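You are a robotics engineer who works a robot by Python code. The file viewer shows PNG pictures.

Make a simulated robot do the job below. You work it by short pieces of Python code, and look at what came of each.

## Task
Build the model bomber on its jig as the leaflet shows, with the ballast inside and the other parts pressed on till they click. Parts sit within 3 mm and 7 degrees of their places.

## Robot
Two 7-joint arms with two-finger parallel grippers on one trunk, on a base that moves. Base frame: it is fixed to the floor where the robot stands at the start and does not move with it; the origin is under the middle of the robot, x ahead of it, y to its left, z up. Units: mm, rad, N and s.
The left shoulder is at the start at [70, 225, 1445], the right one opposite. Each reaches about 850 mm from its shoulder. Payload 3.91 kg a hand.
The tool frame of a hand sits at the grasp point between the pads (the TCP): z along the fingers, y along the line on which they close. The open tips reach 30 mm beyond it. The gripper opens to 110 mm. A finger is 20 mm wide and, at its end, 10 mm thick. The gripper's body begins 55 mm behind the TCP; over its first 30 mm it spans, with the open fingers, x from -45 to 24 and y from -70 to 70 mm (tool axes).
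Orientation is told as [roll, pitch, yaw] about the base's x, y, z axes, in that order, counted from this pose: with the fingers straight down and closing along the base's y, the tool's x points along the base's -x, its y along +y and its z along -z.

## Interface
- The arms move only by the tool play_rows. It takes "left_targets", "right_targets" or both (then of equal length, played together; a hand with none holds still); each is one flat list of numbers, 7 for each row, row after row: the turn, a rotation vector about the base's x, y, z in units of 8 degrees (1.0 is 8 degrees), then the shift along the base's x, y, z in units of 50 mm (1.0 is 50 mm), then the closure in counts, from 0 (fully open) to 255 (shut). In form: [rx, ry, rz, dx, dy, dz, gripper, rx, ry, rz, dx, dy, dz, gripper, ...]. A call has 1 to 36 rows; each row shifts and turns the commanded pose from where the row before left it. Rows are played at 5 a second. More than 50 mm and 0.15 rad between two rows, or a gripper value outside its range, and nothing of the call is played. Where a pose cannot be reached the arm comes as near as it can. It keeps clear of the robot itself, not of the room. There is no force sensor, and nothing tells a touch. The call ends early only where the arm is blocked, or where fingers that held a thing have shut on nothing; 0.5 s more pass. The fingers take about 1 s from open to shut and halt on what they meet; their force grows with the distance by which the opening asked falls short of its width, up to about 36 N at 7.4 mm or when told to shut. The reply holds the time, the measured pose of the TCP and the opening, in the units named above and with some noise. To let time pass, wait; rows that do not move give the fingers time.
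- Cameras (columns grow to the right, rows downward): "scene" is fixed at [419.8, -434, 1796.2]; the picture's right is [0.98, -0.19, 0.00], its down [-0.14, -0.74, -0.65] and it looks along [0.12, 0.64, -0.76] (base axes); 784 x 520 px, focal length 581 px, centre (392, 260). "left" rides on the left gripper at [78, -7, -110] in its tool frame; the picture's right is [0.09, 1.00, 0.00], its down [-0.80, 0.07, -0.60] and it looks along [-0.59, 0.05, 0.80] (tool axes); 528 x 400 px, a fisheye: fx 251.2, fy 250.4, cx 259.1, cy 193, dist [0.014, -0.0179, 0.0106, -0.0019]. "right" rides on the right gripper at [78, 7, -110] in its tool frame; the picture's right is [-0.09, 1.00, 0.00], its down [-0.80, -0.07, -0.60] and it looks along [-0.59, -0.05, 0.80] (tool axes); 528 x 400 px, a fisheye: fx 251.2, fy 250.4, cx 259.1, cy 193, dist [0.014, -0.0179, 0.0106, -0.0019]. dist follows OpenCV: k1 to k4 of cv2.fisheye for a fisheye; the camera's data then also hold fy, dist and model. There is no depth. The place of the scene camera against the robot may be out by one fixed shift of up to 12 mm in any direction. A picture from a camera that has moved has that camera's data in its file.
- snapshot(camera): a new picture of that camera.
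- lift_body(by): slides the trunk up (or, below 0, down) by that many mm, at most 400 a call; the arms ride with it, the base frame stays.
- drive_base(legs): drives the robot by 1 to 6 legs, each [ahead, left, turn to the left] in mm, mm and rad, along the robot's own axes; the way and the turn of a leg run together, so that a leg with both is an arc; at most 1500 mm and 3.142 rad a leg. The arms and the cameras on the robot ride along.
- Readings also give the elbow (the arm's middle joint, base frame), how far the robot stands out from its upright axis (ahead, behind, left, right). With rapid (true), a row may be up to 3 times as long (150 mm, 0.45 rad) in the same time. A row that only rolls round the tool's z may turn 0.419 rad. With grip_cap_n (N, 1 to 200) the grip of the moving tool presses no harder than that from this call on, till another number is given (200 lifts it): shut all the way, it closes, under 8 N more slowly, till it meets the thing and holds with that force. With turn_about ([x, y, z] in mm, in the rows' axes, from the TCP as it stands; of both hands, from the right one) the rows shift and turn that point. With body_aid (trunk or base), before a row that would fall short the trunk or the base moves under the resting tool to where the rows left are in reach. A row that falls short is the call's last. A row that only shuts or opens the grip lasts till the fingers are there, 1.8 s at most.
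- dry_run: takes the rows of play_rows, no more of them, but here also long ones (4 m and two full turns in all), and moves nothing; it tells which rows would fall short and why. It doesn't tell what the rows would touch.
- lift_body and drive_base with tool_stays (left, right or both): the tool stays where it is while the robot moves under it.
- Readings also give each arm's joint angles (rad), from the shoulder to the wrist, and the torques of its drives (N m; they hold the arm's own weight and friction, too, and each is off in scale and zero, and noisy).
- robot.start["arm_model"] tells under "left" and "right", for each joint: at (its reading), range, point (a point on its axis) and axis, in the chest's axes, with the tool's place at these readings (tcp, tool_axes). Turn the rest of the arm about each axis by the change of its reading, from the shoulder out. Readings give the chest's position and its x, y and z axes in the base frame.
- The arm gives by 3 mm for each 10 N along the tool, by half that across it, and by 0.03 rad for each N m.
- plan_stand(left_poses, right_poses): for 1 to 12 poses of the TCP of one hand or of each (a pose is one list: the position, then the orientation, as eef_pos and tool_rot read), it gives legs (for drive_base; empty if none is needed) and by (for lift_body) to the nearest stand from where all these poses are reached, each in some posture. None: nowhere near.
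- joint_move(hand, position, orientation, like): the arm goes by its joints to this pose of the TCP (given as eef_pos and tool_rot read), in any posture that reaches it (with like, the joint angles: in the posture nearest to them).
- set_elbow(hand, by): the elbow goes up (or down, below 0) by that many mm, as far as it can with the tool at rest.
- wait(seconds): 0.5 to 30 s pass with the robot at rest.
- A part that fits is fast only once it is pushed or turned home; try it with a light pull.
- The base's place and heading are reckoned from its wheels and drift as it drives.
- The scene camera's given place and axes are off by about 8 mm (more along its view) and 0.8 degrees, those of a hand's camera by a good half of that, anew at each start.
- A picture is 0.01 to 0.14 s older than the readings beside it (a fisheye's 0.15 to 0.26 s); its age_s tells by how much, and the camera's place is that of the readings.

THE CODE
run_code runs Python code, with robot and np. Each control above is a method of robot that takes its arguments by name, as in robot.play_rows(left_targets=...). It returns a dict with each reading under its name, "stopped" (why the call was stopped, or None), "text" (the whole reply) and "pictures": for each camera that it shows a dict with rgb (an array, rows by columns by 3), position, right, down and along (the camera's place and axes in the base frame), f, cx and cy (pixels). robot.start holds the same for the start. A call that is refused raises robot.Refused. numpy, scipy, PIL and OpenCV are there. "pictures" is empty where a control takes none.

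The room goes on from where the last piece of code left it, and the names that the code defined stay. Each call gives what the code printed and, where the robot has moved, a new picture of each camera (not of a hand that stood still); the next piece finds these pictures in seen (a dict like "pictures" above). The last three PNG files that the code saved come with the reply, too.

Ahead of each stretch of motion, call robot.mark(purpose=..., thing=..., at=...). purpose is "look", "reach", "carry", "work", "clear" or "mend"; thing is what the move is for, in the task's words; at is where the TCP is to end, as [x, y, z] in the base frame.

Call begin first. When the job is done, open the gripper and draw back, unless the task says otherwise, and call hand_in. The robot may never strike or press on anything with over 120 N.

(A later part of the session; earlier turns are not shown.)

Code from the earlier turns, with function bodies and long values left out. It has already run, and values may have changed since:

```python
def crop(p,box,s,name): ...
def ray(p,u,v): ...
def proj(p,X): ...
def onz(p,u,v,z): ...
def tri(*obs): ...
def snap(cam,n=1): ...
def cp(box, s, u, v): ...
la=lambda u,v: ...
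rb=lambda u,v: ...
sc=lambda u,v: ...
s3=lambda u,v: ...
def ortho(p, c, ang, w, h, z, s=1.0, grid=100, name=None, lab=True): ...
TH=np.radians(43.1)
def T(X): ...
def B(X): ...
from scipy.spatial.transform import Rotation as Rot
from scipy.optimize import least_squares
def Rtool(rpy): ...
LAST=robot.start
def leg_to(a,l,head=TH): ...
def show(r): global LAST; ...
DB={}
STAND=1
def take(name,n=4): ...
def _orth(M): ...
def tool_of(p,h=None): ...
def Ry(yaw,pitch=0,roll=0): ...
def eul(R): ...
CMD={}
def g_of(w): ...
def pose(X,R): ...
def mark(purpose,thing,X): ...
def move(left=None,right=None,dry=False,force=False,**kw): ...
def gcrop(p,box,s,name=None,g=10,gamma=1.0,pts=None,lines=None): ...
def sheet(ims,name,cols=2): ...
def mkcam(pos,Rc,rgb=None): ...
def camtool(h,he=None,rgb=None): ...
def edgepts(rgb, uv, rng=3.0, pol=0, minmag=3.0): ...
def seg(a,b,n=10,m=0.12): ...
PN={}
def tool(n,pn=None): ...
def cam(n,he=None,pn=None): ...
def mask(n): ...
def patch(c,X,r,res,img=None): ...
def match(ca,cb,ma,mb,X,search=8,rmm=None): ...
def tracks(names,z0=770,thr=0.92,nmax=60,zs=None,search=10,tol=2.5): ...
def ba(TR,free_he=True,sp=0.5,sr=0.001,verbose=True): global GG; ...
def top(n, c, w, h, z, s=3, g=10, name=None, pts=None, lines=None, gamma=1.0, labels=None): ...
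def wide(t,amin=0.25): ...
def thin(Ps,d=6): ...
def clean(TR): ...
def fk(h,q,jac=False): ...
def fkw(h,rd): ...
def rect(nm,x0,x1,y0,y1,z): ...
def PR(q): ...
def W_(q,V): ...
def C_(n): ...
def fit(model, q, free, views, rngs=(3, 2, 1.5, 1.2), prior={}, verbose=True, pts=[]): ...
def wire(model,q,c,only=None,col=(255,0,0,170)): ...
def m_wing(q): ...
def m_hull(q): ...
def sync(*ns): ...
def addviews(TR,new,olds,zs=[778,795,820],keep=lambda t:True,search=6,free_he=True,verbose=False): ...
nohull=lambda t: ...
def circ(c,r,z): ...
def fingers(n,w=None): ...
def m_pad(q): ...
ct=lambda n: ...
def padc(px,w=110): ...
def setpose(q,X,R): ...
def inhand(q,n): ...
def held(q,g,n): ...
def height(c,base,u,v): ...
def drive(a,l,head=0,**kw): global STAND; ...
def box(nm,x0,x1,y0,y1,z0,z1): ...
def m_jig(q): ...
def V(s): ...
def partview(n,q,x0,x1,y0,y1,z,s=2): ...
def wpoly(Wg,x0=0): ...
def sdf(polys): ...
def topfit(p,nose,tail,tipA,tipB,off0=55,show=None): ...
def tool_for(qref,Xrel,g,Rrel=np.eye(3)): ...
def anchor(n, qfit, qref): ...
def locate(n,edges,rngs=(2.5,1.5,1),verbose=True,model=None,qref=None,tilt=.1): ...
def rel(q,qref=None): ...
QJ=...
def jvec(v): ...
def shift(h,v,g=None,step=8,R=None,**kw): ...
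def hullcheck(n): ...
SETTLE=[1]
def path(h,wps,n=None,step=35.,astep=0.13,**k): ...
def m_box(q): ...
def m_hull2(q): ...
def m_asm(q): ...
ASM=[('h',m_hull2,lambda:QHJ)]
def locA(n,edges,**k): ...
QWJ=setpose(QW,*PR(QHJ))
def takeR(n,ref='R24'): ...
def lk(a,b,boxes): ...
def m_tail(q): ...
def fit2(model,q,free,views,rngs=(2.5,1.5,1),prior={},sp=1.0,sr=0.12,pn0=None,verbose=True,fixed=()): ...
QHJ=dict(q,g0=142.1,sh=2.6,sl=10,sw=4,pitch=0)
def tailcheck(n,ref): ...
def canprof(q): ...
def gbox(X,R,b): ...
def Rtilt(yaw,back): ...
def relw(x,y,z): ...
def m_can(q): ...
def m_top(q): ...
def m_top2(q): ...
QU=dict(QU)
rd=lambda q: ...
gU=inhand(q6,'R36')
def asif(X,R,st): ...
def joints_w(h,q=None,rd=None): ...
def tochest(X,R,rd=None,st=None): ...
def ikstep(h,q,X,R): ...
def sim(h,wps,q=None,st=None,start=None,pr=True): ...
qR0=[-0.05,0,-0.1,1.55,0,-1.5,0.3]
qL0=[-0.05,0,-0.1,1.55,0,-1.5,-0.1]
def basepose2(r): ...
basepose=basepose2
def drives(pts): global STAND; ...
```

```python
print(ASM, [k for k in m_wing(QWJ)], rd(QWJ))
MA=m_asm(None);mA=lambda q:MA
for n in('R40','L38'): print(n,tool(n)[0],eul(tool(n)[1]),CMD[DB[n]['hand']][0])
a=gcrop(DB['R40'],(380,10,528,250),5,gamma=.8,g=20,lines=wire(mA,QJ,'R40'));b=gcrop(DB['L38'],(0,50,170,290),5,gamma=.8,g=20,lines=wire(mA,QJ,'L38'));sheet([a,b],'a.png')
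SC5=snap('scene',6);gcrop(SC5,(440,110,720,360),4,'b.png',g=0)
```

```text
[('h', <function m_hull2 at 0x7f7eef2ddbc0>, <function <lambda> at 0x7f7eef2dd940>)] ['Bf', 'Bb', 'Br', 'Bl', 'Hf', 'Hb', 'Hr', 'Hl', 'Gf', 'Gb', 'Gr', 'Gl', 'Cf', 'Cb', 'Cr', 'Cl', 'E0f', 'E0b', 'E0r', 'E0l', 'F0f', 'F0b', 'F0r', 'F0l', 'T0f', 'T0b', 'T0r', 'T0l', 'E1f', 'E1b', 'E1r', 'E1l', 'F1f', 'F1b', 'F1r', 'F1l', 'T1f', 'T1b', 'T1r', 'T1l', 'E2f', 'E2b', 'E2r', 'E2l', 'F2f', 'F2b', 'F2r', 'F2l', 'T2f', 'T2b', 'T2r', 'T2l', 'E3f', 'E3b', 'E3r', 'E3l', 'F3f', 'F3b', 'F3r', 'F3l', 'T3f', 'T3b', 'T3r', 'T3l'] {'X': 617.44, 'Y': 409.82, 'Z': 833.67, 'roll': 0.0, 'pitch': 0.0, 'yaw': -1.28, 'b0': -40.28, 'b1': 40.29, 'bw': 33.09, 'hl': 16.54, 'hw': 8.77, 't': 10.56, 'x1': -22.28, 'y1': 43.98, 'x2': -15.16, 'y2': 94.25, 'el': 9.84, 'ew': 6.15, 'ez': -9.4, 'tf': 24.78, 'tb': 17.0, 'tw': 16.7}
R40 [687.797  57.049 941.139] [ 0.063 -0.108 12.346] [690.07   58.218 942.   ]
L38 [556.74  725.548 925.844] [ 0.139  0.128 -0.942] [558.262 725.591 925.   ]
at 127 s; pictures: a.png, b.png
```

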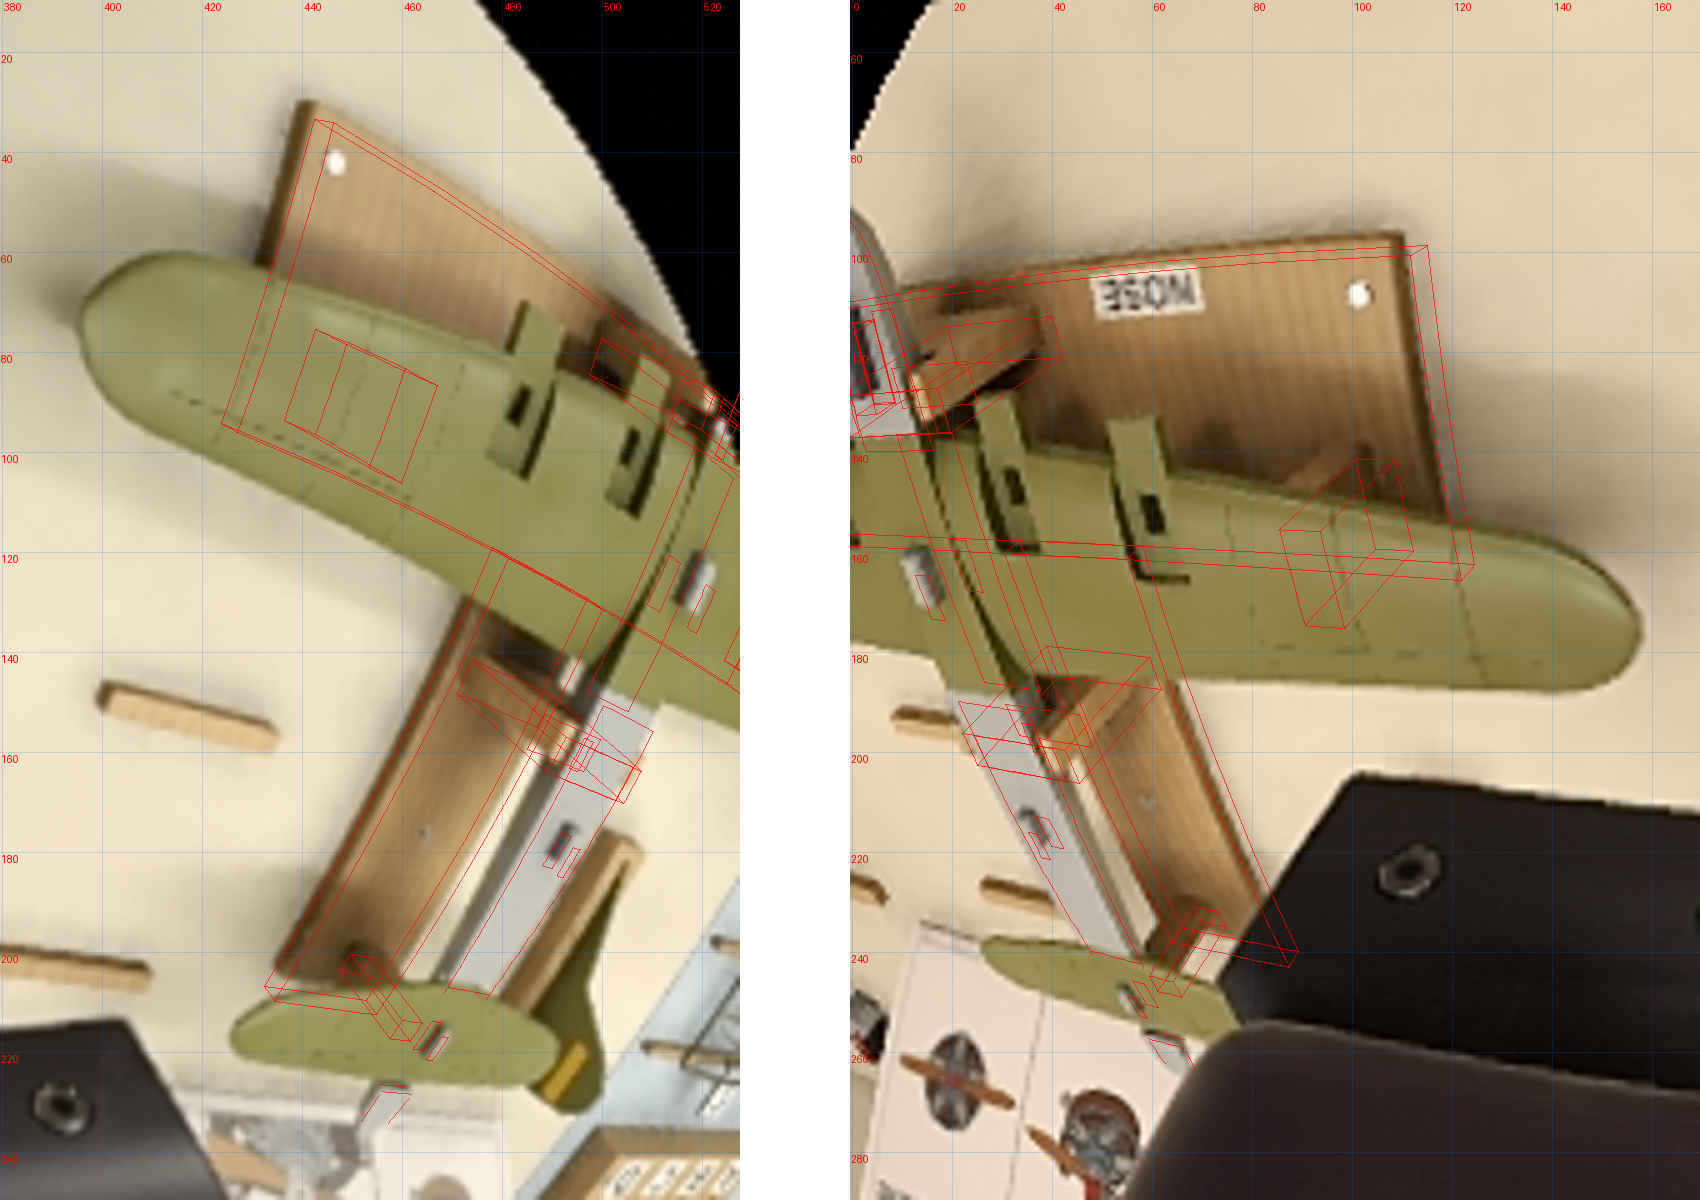

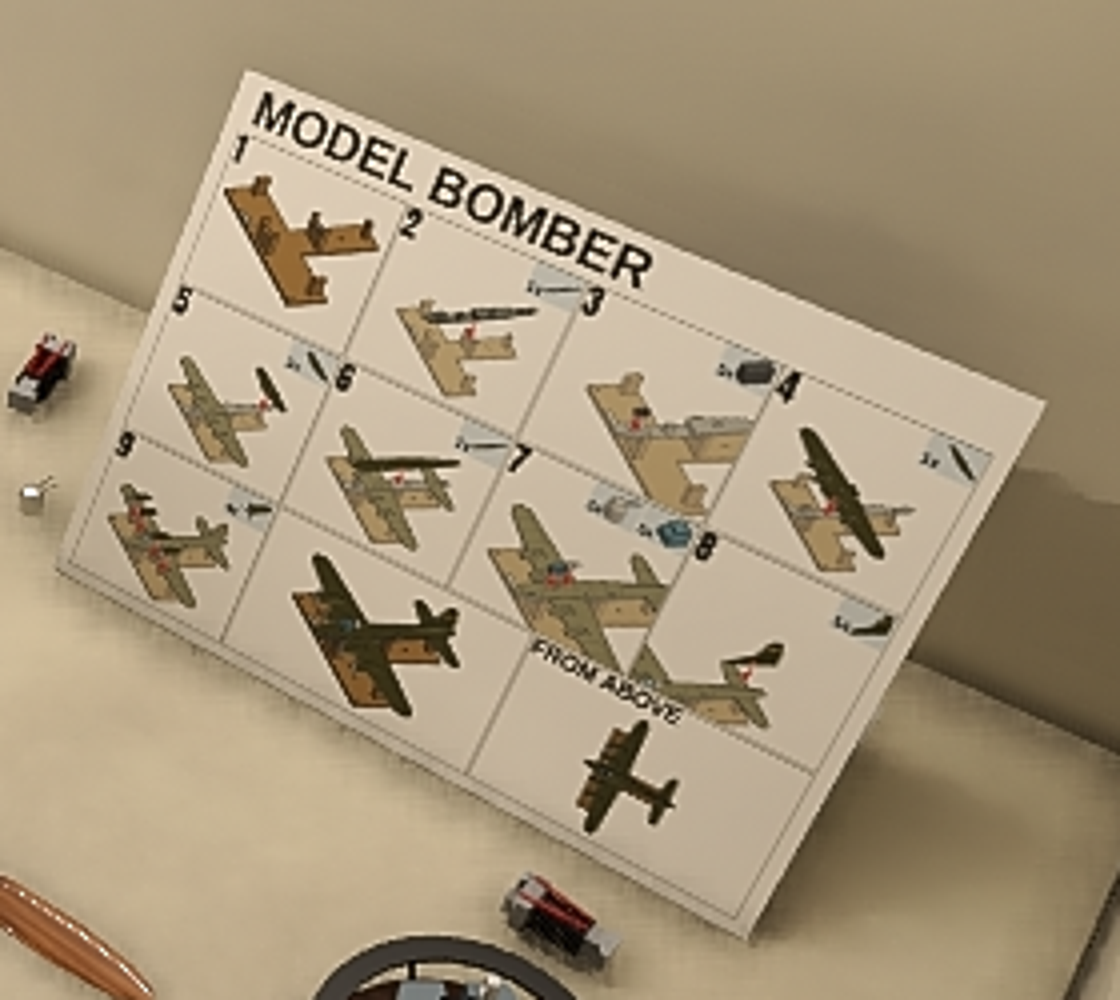

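```python
ASM.append(('w',m_wing,lambda:QWJ));MA=m_asm(None)
PN['R40']=np.r_[4,3,0,0,0,0.];PN['L38']=np.r_[2,4,0,0,0,0.]
ER='A1f:0,.35 A0r:0,.5 B0r:.1,.95 wE0f wE0b wE0r wE0l wE1f wE1b wE1r wE1l hO7l hO8l hO9l hO7r hO8r hO9r'
print({k:np.round(v,1).tolist() for k,v in MA.items() if k in('wE0f','wE1f','wE2f','wE3f','wT0f')})
EL='A1f:.65,1 A1l:0,.8 B1l:.25,.85 wE2f wE2b wE2r wE2l wE3f wE3b wE3r wE3l hO7l hO8l hO9l hO7r hO8r hO9r'
locA('R40',ER,rngs=(3,2,1.5,1));locA('L38',EL,rngs=(3,2,1.5,1))
for n in('R40','L38'): print(n,PN[n][:3].round(2),np.degrees(PN[n][3:]).round(2))
a=gcrop(DB['R40'],(380,10,528,250),5,gamma=.8,g=20,lines=wire(mA,QJ,'R40'));b=gcrop(DB['L38'],(0,50,170,290),5,gamma=.8,g=20,lines=wire(mA,QJ,'L38'));sheet([a,b],'a.png')
```

```text
{'wE0f': [[-80.0, -96.8, 38.3], [-80.0, -90.7, 38.3]], 'wT0f': [[-99.8, -102.1, 38.3], [-99.8, -85.4, 38.3]], 'wE1f': [[-87.1, -46.6, 38.3], [-87.1, -40.4, 38.3]], 'wE2f': [[-87.1, 41.4, 38.3], [-87.1, 47.6, 38.3]], 'wE3f': [[-80.0, 91.7, 38.3], [-80.0, 97.8, 38.3]]}
X=672.39(0.52) Y=403.18(0.87) Z=787.22(0.67) yaw=-1.48(0.30) roll=1.26(0.38) pitch=-0.87(0.23)
  rms 0.37 off: [('R40', 'wE0l', -0.5), ('R40', 'wE1l', -0.44), ('R40', 'hO7l', 0.85), ('R40', 'hO8l', 0.64)]
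X=675.25(0.28) Y=408.93(0.61) Z=789.12(0.48) yaw=-1.53(0.19) roll=0.00(0.09) pitch=-0.01(0.10)
  rms 0.20 off: [('L38', 'wE2r', 0.35)]
R40 [8.53 8.28 5.96] [-1.24  0.9   0.19]
L38 [ 0.72 -1.45 -3.14] [-0.    0.01  0.25]
at 127 s; pictures: a.png
```

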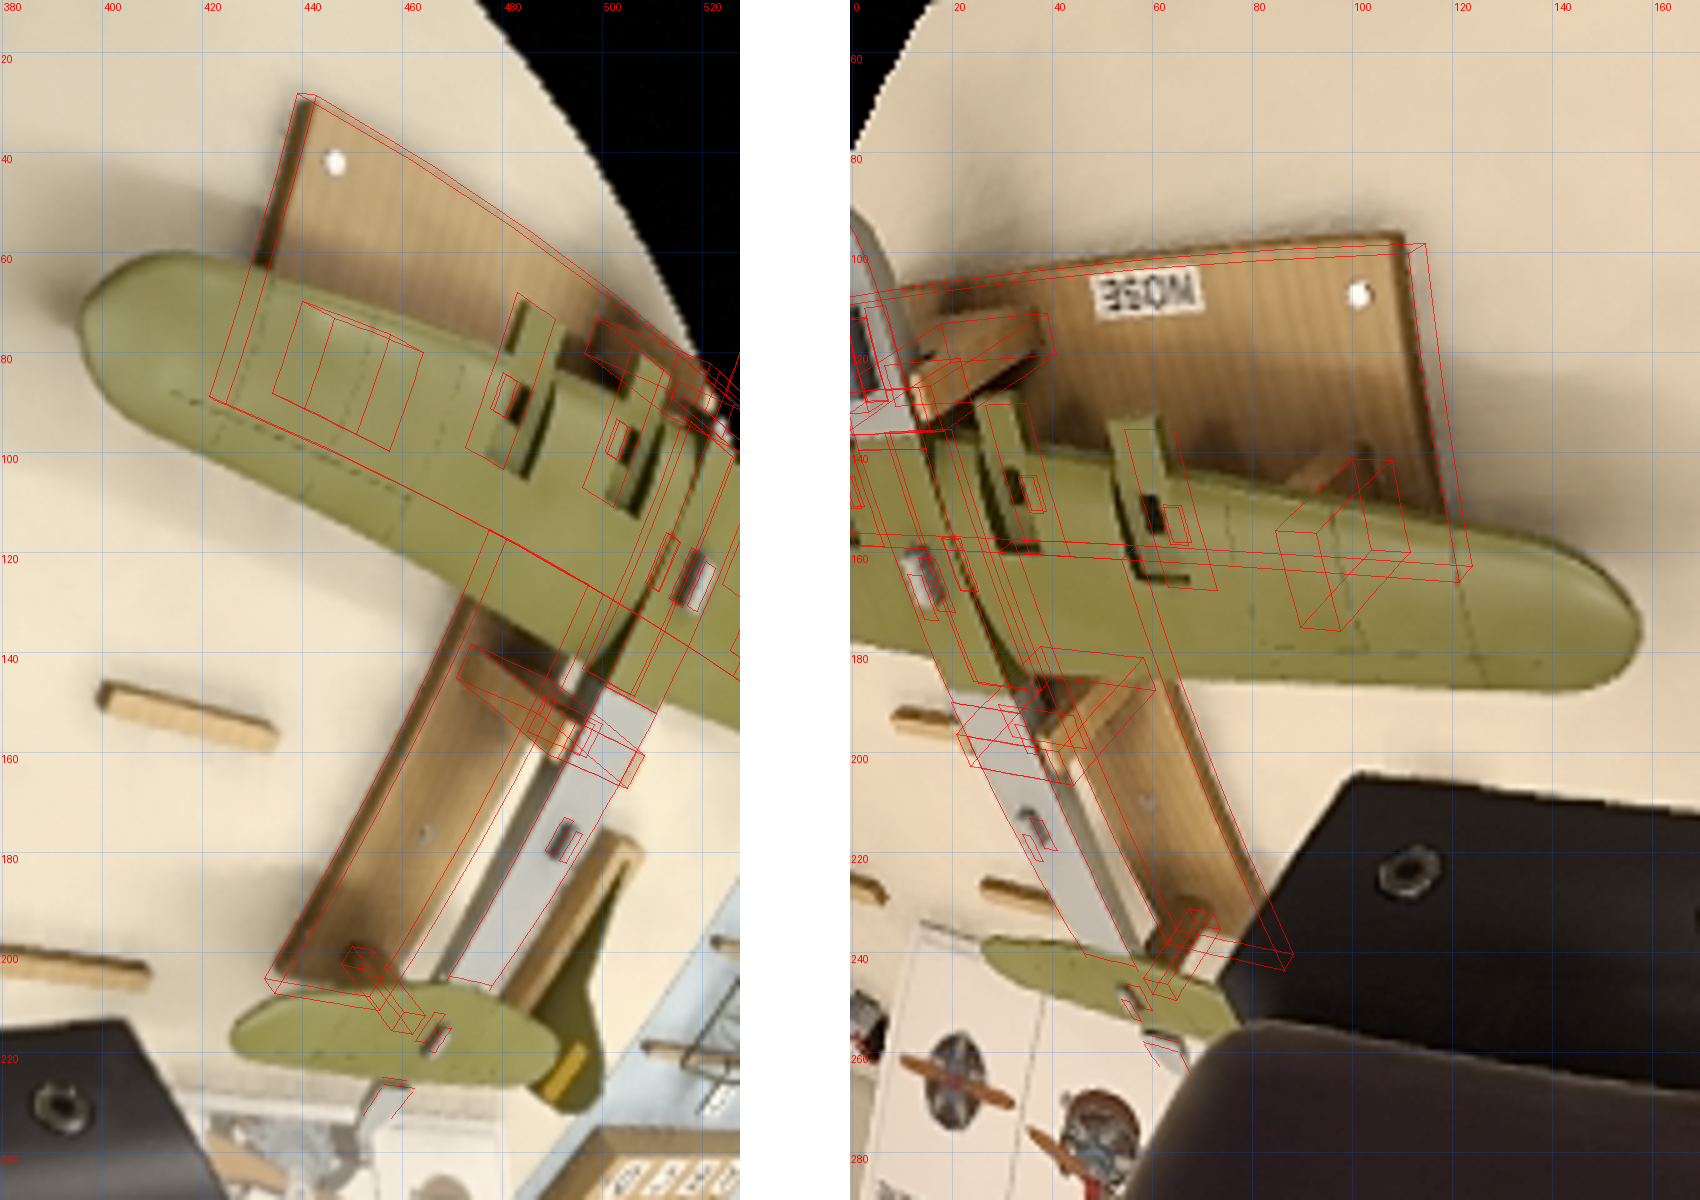

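```python
def preset(n,P,free=(0,1)):
    PN[n]=np.zeros(6)
    def f(x):
        pn=np.zeros(6);pn[list(free)]=x;c=cam(n,None,pn);return np.concatenate([proj(c,np.array(X))-[u,v] for X,u,v in P])
    s=least_squares(f,np.zeros(len(free)));PN[n][list(free)]=s.x;print(n,s.x.round(2),s.fun.round(1))
SL=[(-15.16,-94.25,-9.4),(-22.28,-43.98,-9.4),(-22.28,43.98,-9.4),(-15.16,94.25,-9.4)]
SW=lambda i:W_(QWJ,[SL[i]])[0]
preset('L38',[(W_(QJ,[(-125.74,149.7,0)])[0],110,96.5),(SW(2),32.7,147),(SW(3),60,152.3)])
preset('R40',[(W_(QJ,[(-125.74,-149.7,0)])[0],442.3,29.5),(SW(0),483.2,91),(SW(1),505.5,98.7)])
a=gcrop(DB['R40'],(380,10,528,250),5,gamma=.8,g=20,lines=wire(mA,QJ,'R40'));b=gcrop(DB['L38'],(0,50,170,290),5,gamma=.8,g=20,lines=wire(mA,QJ,'L38'));sheet([a,b],'a.png')
```

```text
L38 [4.19 4.88] [-2.2  1.   1.2 -1.1  1.9 -0.7]
R40 [4.54 4.78] [ 2.1 -0.1 -1.2 -0.5 -1.5  0.2]
at 127 s; pictures: a.png
```

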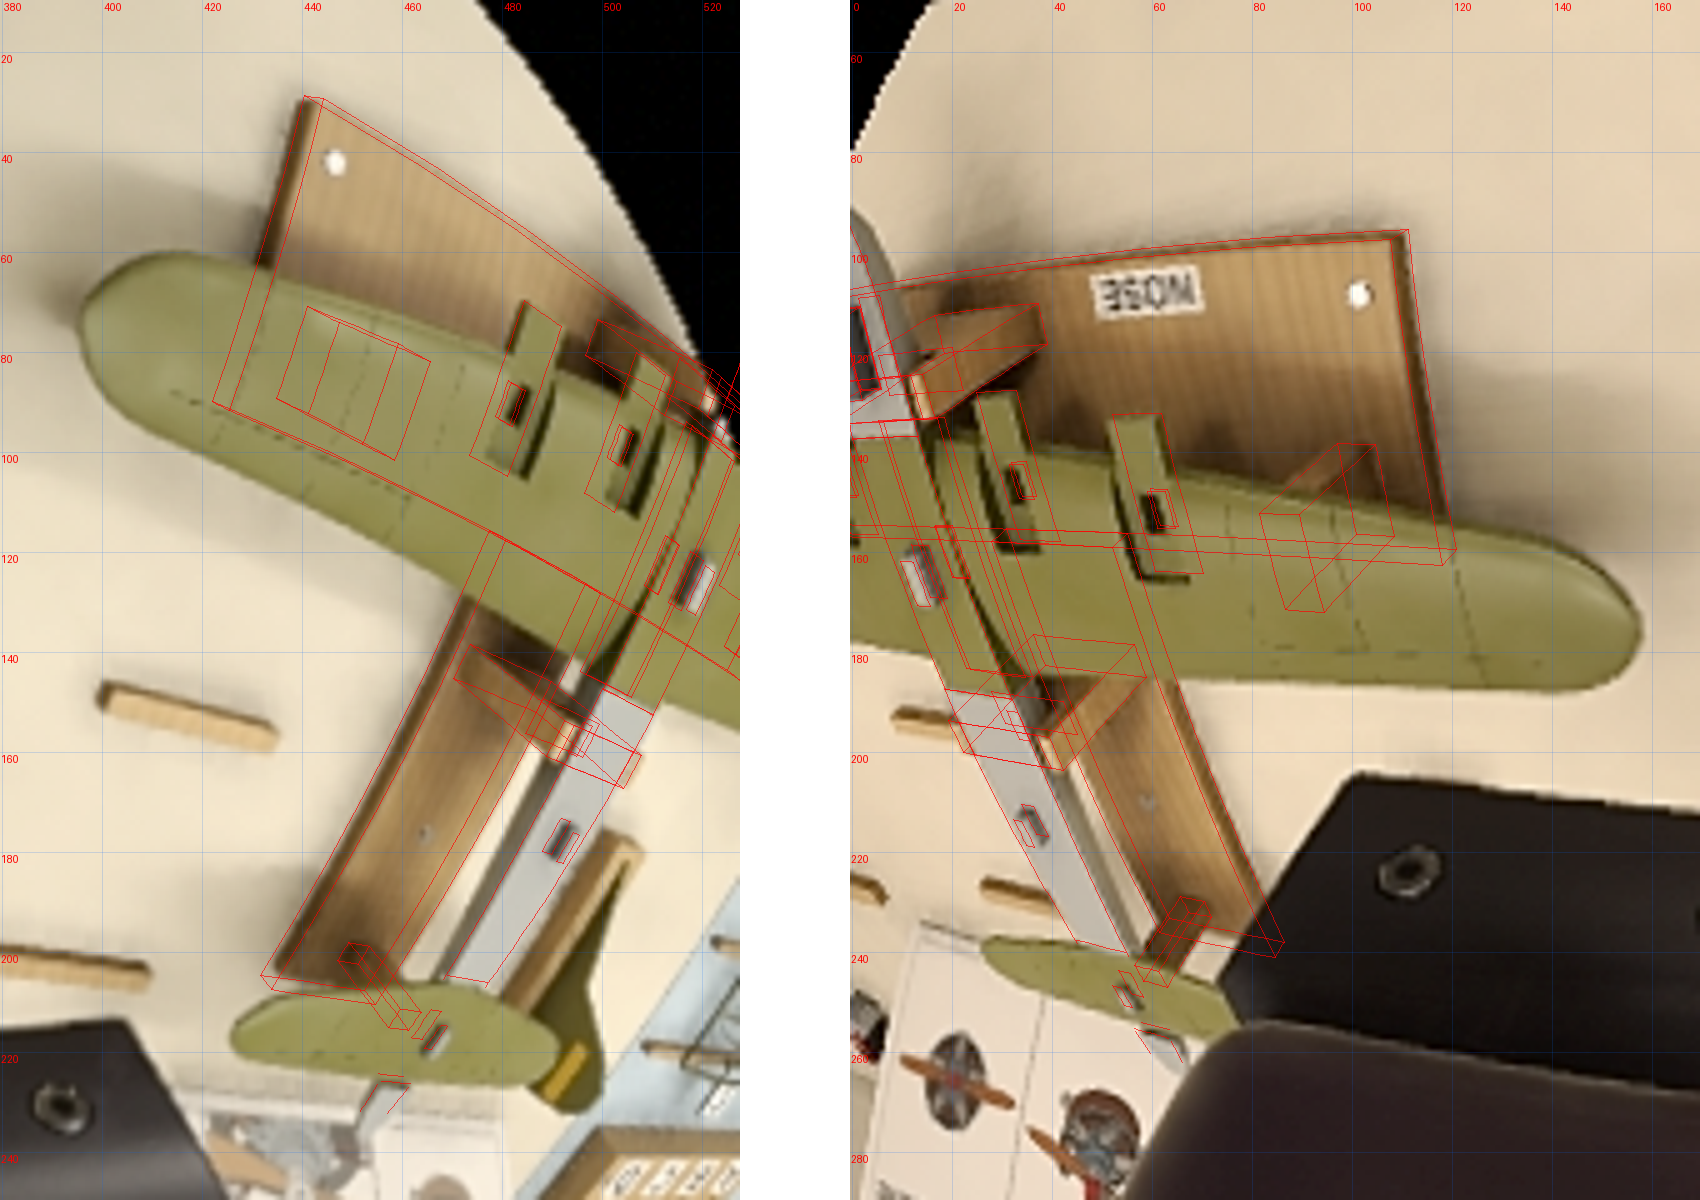

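```python
sync('R40','L38')
Xh,Rh=tool_for(QHJ,(0,0,20),gU);print(Xh,eul(Rh))
XL,RL=np.array([572,562,908.]),Rtilt(-1.7,-6)
sim('right',[(Xh,Rh)]);sim('left',[(XL,RL)])
mark('carry','upper hull',Xh-[0,0,20])
SETTLE[0]=3
r=move(right=[((645,375,900),Rh,None),(Xh,Rh,None)],left=[(XL,RL,None)],step=35)
take('R41');take('L39')
for n in('R41','L39'): PN[n]=np.r_[4,5,0,0,0,0.]
lk('R36','R41',dict(rec=(228,38,268,125),line=(220,18,270,34)))
qu=held(QU,gU,'R41');print(rel(qu,QHJ))
gcrop(DB['R41'],(40,0,490,260),3.6,'a.png',gamma=.8,g=20,lines=wire(mA,QJ,'R41'))
gcrop(DB['L39'],(0,0,260,300),4.5,'b.png',gamma=.8,g=20,lines=wire(mA,QJ,'L39')+wire(m_top2,qu,'L39',col=(0,255,255,200)))
```

```text
sync right [ 2.27  3.61 -0.86] [ 0.08 -0.09  0.07]
sync left [2.67 4.84 0.84] [ 0.14  0.13 -0.01]
[641.432 409.151 885.521] [-0.065  0.115 -1.827]
[641. 409. 886.] [ 0.05 -0.02 -0.57  1.38 -0.06 -1.44  0.89] err 0.000 elbow(rel) [  98. -208. -298.] j5(rel) [ 334.  -58. -356.]
[572. 562. 908.] [-0.18  0.04 -0.24  1.68 -0.03 -1.6   0.02] err 0.000 elbow(rel) [  32.  233. -298.] j5(rel) [ 307.  165. -339.]
12 rows: every row is in reach
left t=129.8 cmd [572. 562. 908.] [-0.   6.  -1.7] | read [567.8 558.5 907.6] w 17.6
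   q [-0.197, 0.051, -0.26, 1.693, -0.021, -1.593, 0.033] tau [4.35, -1.73, -0.22, 8.94, -0.06, -0.2, -0.17] elb [ 226.  575. 1146.] trunk 0.0
right t=129.8 cmd [641.4 409.2 885.5] [-0.07  0.12 -1.83] | read [635.8 406.8 884.4] w 31.9
   q [0.023, -0.007, -0.576, 1.41, -0.04, -1.436, 0.869] tau [5.71, -5.0, 0.98, 10.35, 0.11, -0.13, 0.02] elb [ 388.  150. 1145.] trunk 0.0
EXTRA ["left joints allow a turn about the tool's z of: [4.189, -4.189]", "right joints allow a turn about the tool's z of: [1.571, -6.283]"]
rec [0.26 0.15] | line [0.02 0.4 ] | 
(array([-2.07,  0.81, 19.1 ]), array([-0.23,  0.17,  0.04]))
at 130 s; pictures: scene, right, left, a.png, b.png
```

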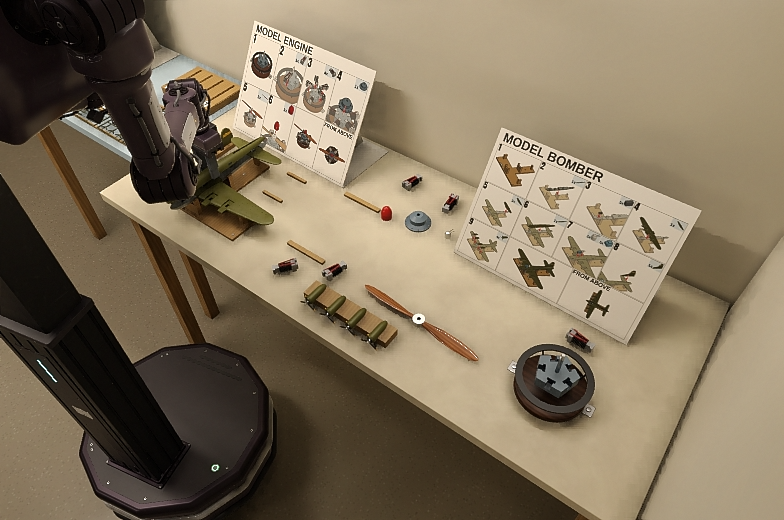

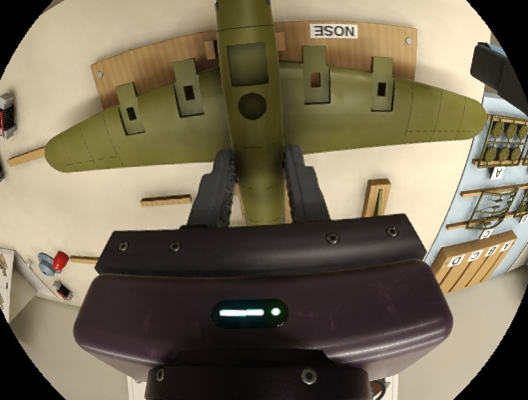

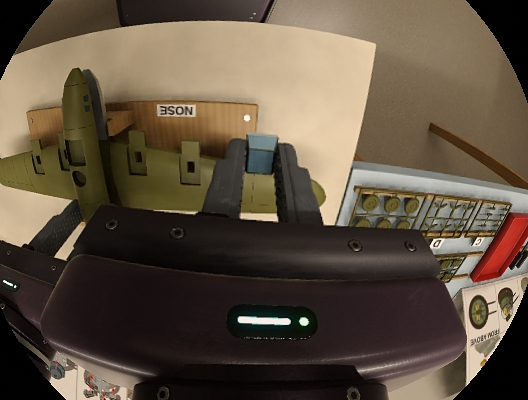

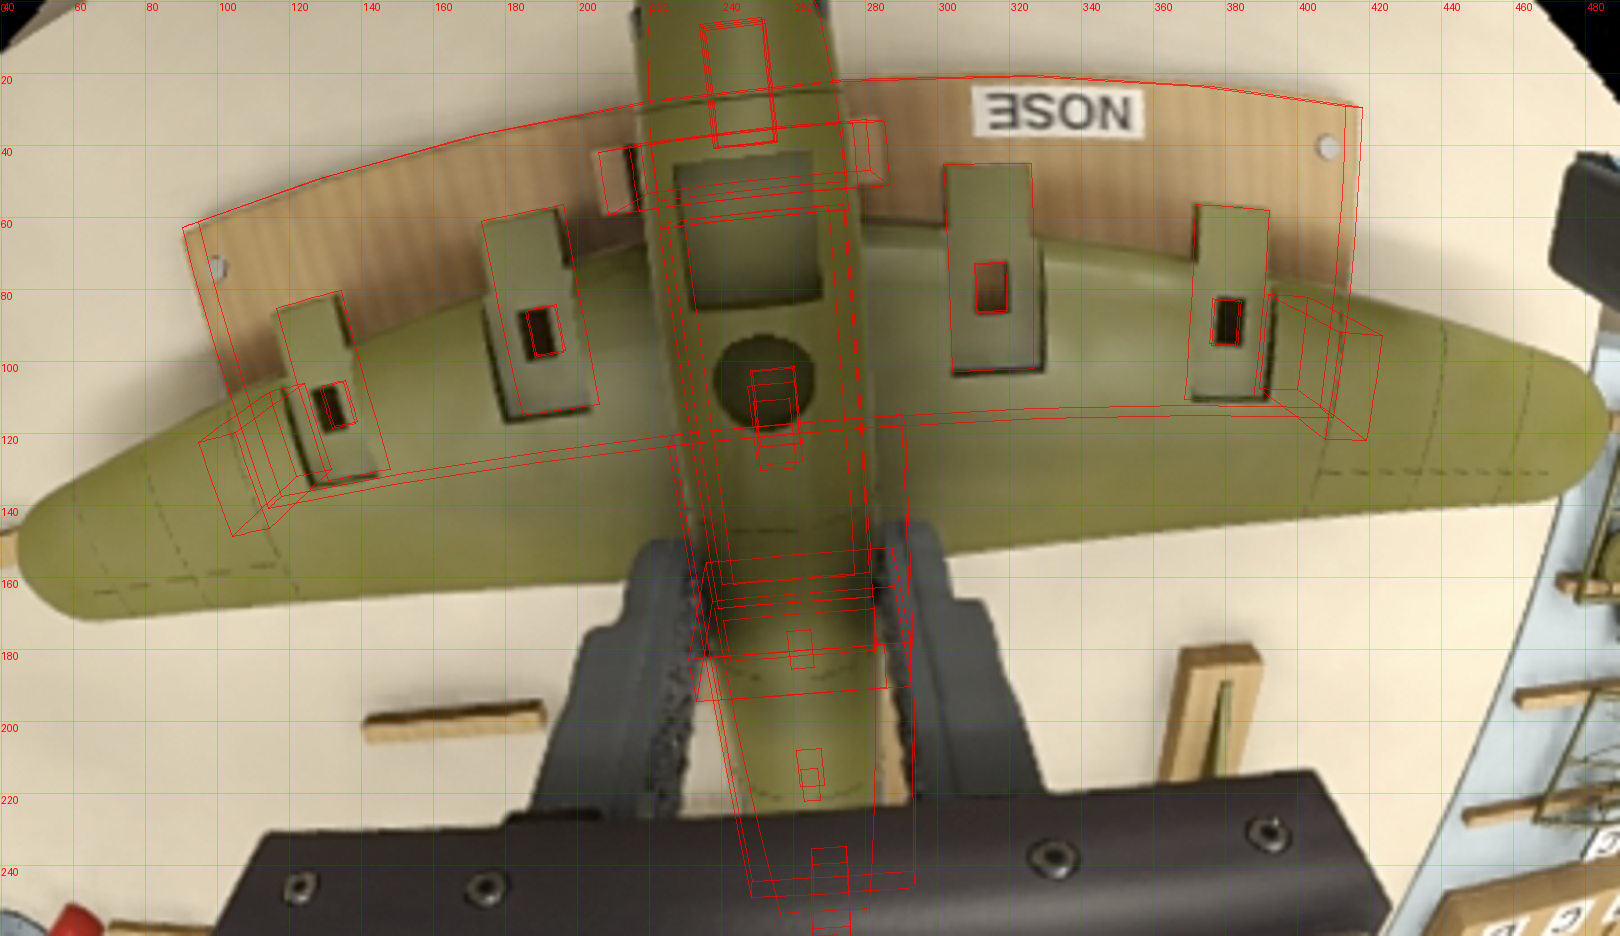

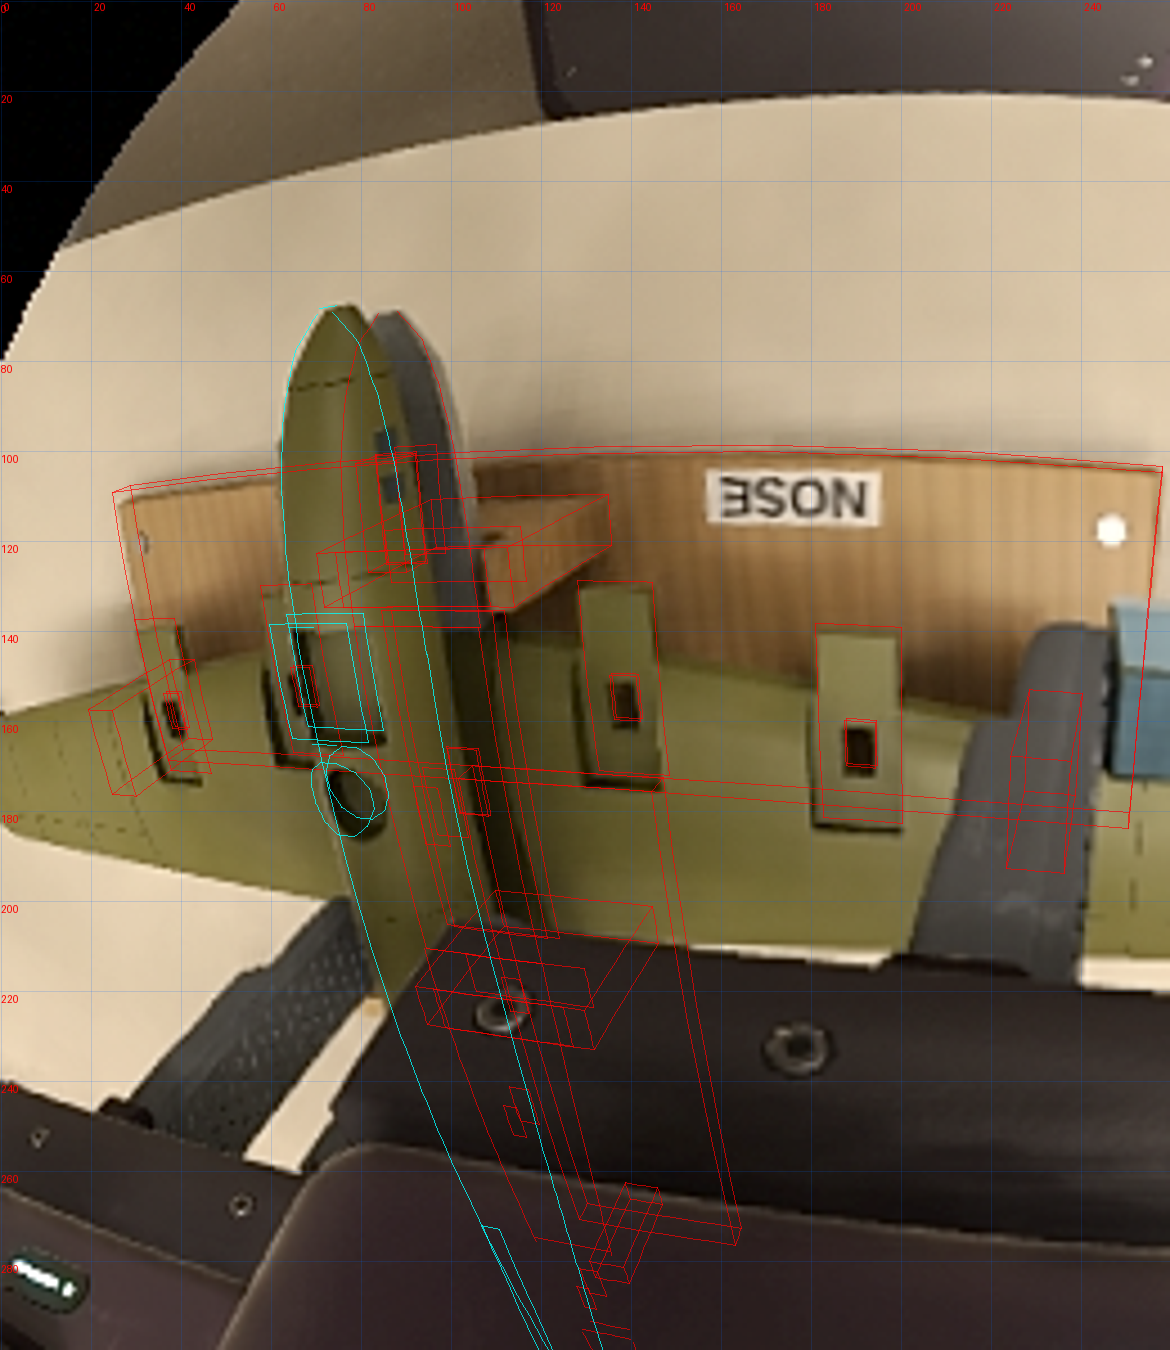

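```python
PN['L39']=np.r_[2.8,5.2,0,0,0,0.]
EJR='A1f:0,.4 A1f:.6,1 A1r:0,.4 A1l:0,.4 F1r F1l F1f:0,.08 F1f:.92,1 F1b:0,.08 F1b:.92,1'
EJL='A1f:0,.22 A1f:.55,1 A1r:0,.5 A1l:0,.25 F1l Fvbl:.1,1'
locate('R41',EJR,rngs=(2,1.5,1));locate('L39',EJL,rngs=(2,1.5,1))
for n in('R41','L39'): print(n,PN[n][:3].round(2),np.degrees(PN[n][3:]).round(2))
EWR='E0f E0b E0r E0l E1f E1b E1r E1l E2f E2b E2r E2l E3f E3b E3r E3l T0f T1f T2f T3f T0r:0,.3 T1r:0,.25 T2l:0,.25 T3l:0,.3'
EWL='E0f E0b E0r E0l E2f E2b E2r E2l E3f E3b E3r E3l T2f T3f T0f T0r:0,.3 T2r:0,.25 T3r:0,.3'
qw=fit(m_wing,QWJ,'X Y Z yaw roll el ew',[('R41',EWR),('L39',EWL)],rngs=(2,1.5,1,1));print(rel(qw,QWJ))
gcrop(DB['R41'],(80,10,430,150),4.6,'a.png',gamma=.8,g=20,lines=wire(m_jig,QJ,'R41',col=(0,0,255,120))+wire(m_wing,qw,'R41'))
gcrop(DB['L39'],(10,60,260,200),6.4,'b.png',gamma=.8,g=20,lines=wire(m_jig,QJ,'L39',col=(0,0,255,120))+wire(m_wing,qw,'L39'))
```

```text
X=672.93(0.09) Y=402.79(0.12) Z=786.96(0.32) yaw=-0.79(0.05) roll=0.03(0.05) pitch=-0.41(0.14)
  rms 0.21 off: []
X=673.77(0.11) Y=404.57(0.20) Z=784.60(0.32) yaw=-0.77(0.07) roll=-0.12(0.08) pitch=-0.01(0.10)
  rms 0.24 off: []
R41 [ 5.1   5.54 -0.73] [-0.02  0.41 -0.49]
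L39 [4.94 4.08 1.72] [ 0.12  0.01 -0.51]
X=617.55(0.04) Y=409.43(0.06) Z=836.77(0.11) yaw=-1.47(0.03) roll=0.62(0.07) el=10.52(0.10) ew=6.58(0.11)
  rms 0.47 off: [('R41', 'E1r', 0.42), ('R41', 'E2r', 0.38), ('R41', 'E2l', 0.75), ('R41', 'E3b', 0.83), ('R41', 'E3l', -0.67), ('R41', 'T2f', -0.4), ('R41', 'T0r', 0.8), ('R41', 'T1r', 0.7), ('R41', 'T3l', -0.67), ('L39', 'E0f', -0.8), ('L39', 'E0b', -0.7), ('L39', 'E0r', -0.79), ('L39', 'E0l', -0.7), ('L39', 'E2f', -0.63), ('L39', 'E2b', -0.37), ('L39', 'E2r', -0.57), ('L39', 'E2l', -0.38), ('L39', 'E3f', -0.37), ('L39', 'E3b', -0.66), ('L39', 'E3r', -0.48), ('L39', 'E3l', -0.4), ('L39', 'T0r', -0.49)]
(array([ 0.12, -0.39,  3.1 ]), array([ 0.62,  0.  , -0.19]))
at 130 s; pictures: a.png, b.png
```

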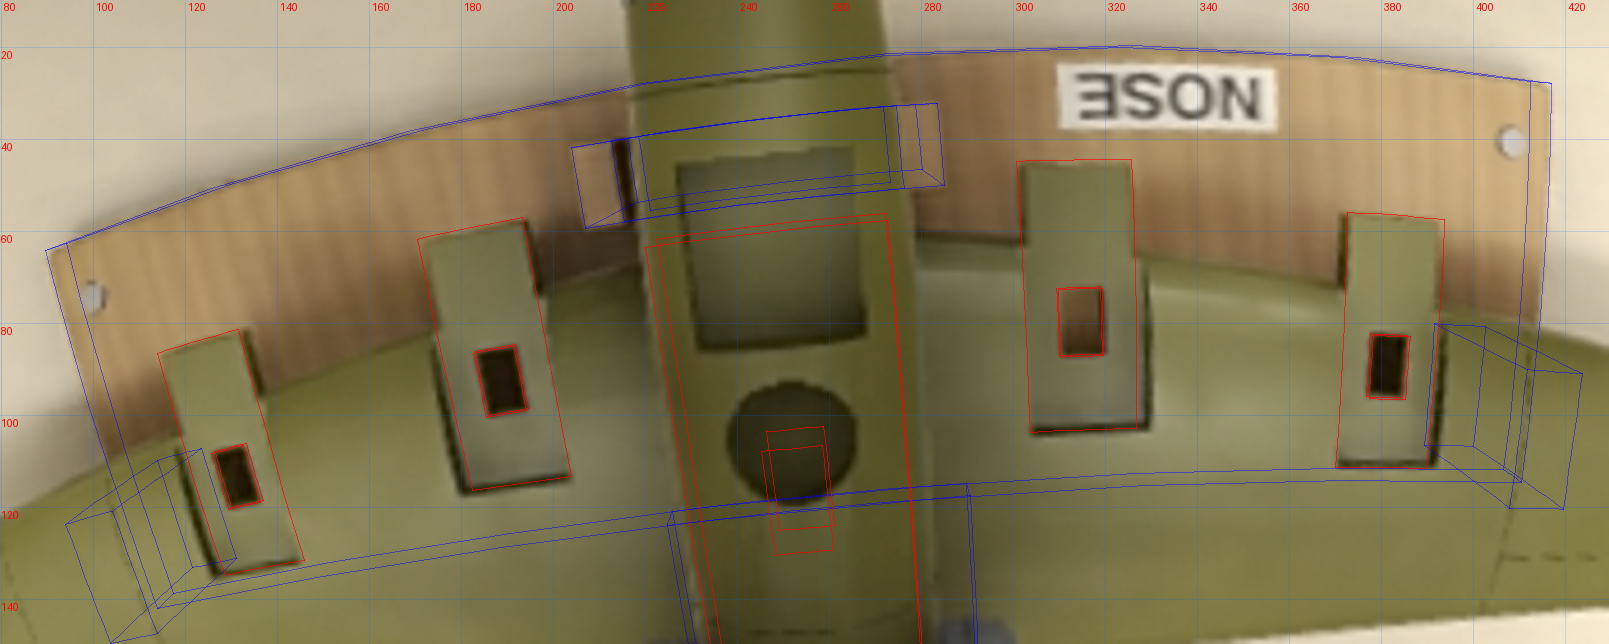

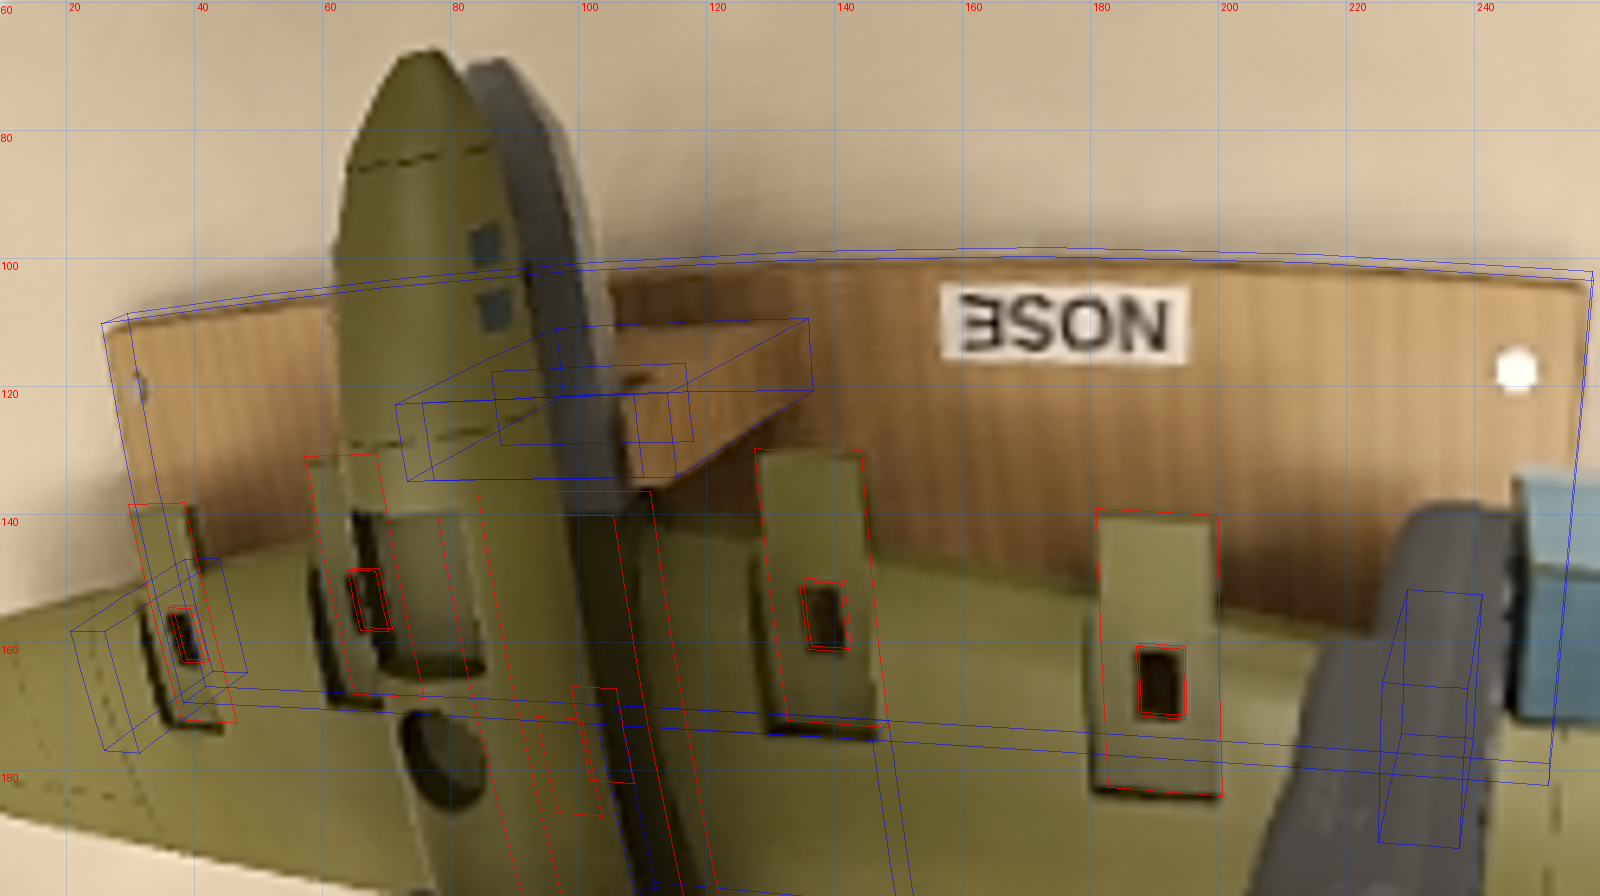

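```python
for n in ['L12','L13','L14','L15','L17','L21','R24','R28','R29','R30','R31']: print(n,None if n not in PN else (PN[n][:3].round(2),np.degrees(PN[n][3:]).round(2)))
def auto(n,q,pts,pad=15):
    uv=proj(cam(n),W_(q,pts));return (max(0,int(uv[:,0].min()-pad)),max(0,int(uv[:,1].min()-pad)),min(528,int(uv[:,0].max()+pad)),min(400,int(uv[:,1].max()+pad)))
for n,f in(('R30','a.png'),('L17','b.png'),('L14','c.png')):
    b=auto(n,QWJ,[(-50,-110,0),(-50,110,0),(60,110,0),(60,-110,0)]);s=min(1500/(b[2]-b[0]),1100/(b[3]-b[1]))
    gcrop(DB[n],b,s,f,gamma=.7,g=20,lines=wire(m_wing,QWJ,n,col=(255,0,0,110))+wire(m_jig,QJ,n,col=(0,0,255,60)))
```

```text
L12 (array([ 2.16,  0.87, -3.41]), array([-0.04, -0.03, -0.28]))
L13 (array([ 2.1 ,  1.25, -3.18]), array([-0.04, -0.05,  0.24]))
L14 (array([ 3.03,  0.41, -1.52]), array([-0.04, -0.07,  0.08]))
L15 (array([ 2.71, -0.07, -2.26]), array([-0.01,  0.01,  0.08]))
L17 None
L21 (array([ 1.3,  0.7, -0.7]), array([0., 0., 0.]))
R24 (array([ 1.6 ,  0.89, -2.55]), array([0.17, 0.  , 0.07]))
R28 (array([ 1.6 ,  0.89, -2.55]), array([0.17, 0.  , 0.07]))
R29 (array([ 1.6 ,  0.89, -2.55]), array([0.17, 0.  , 0.07]))
R30 (array([ 1.6 ,  0.89, -2.55]), array([0.17, 0.  , 0.07]))
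R31 (array([ 1.6 ,  0.89, -2.55]), array([0.17, 0.  , 0.07]))
at 130 s; pictures: a.png, b.png, c.png
```

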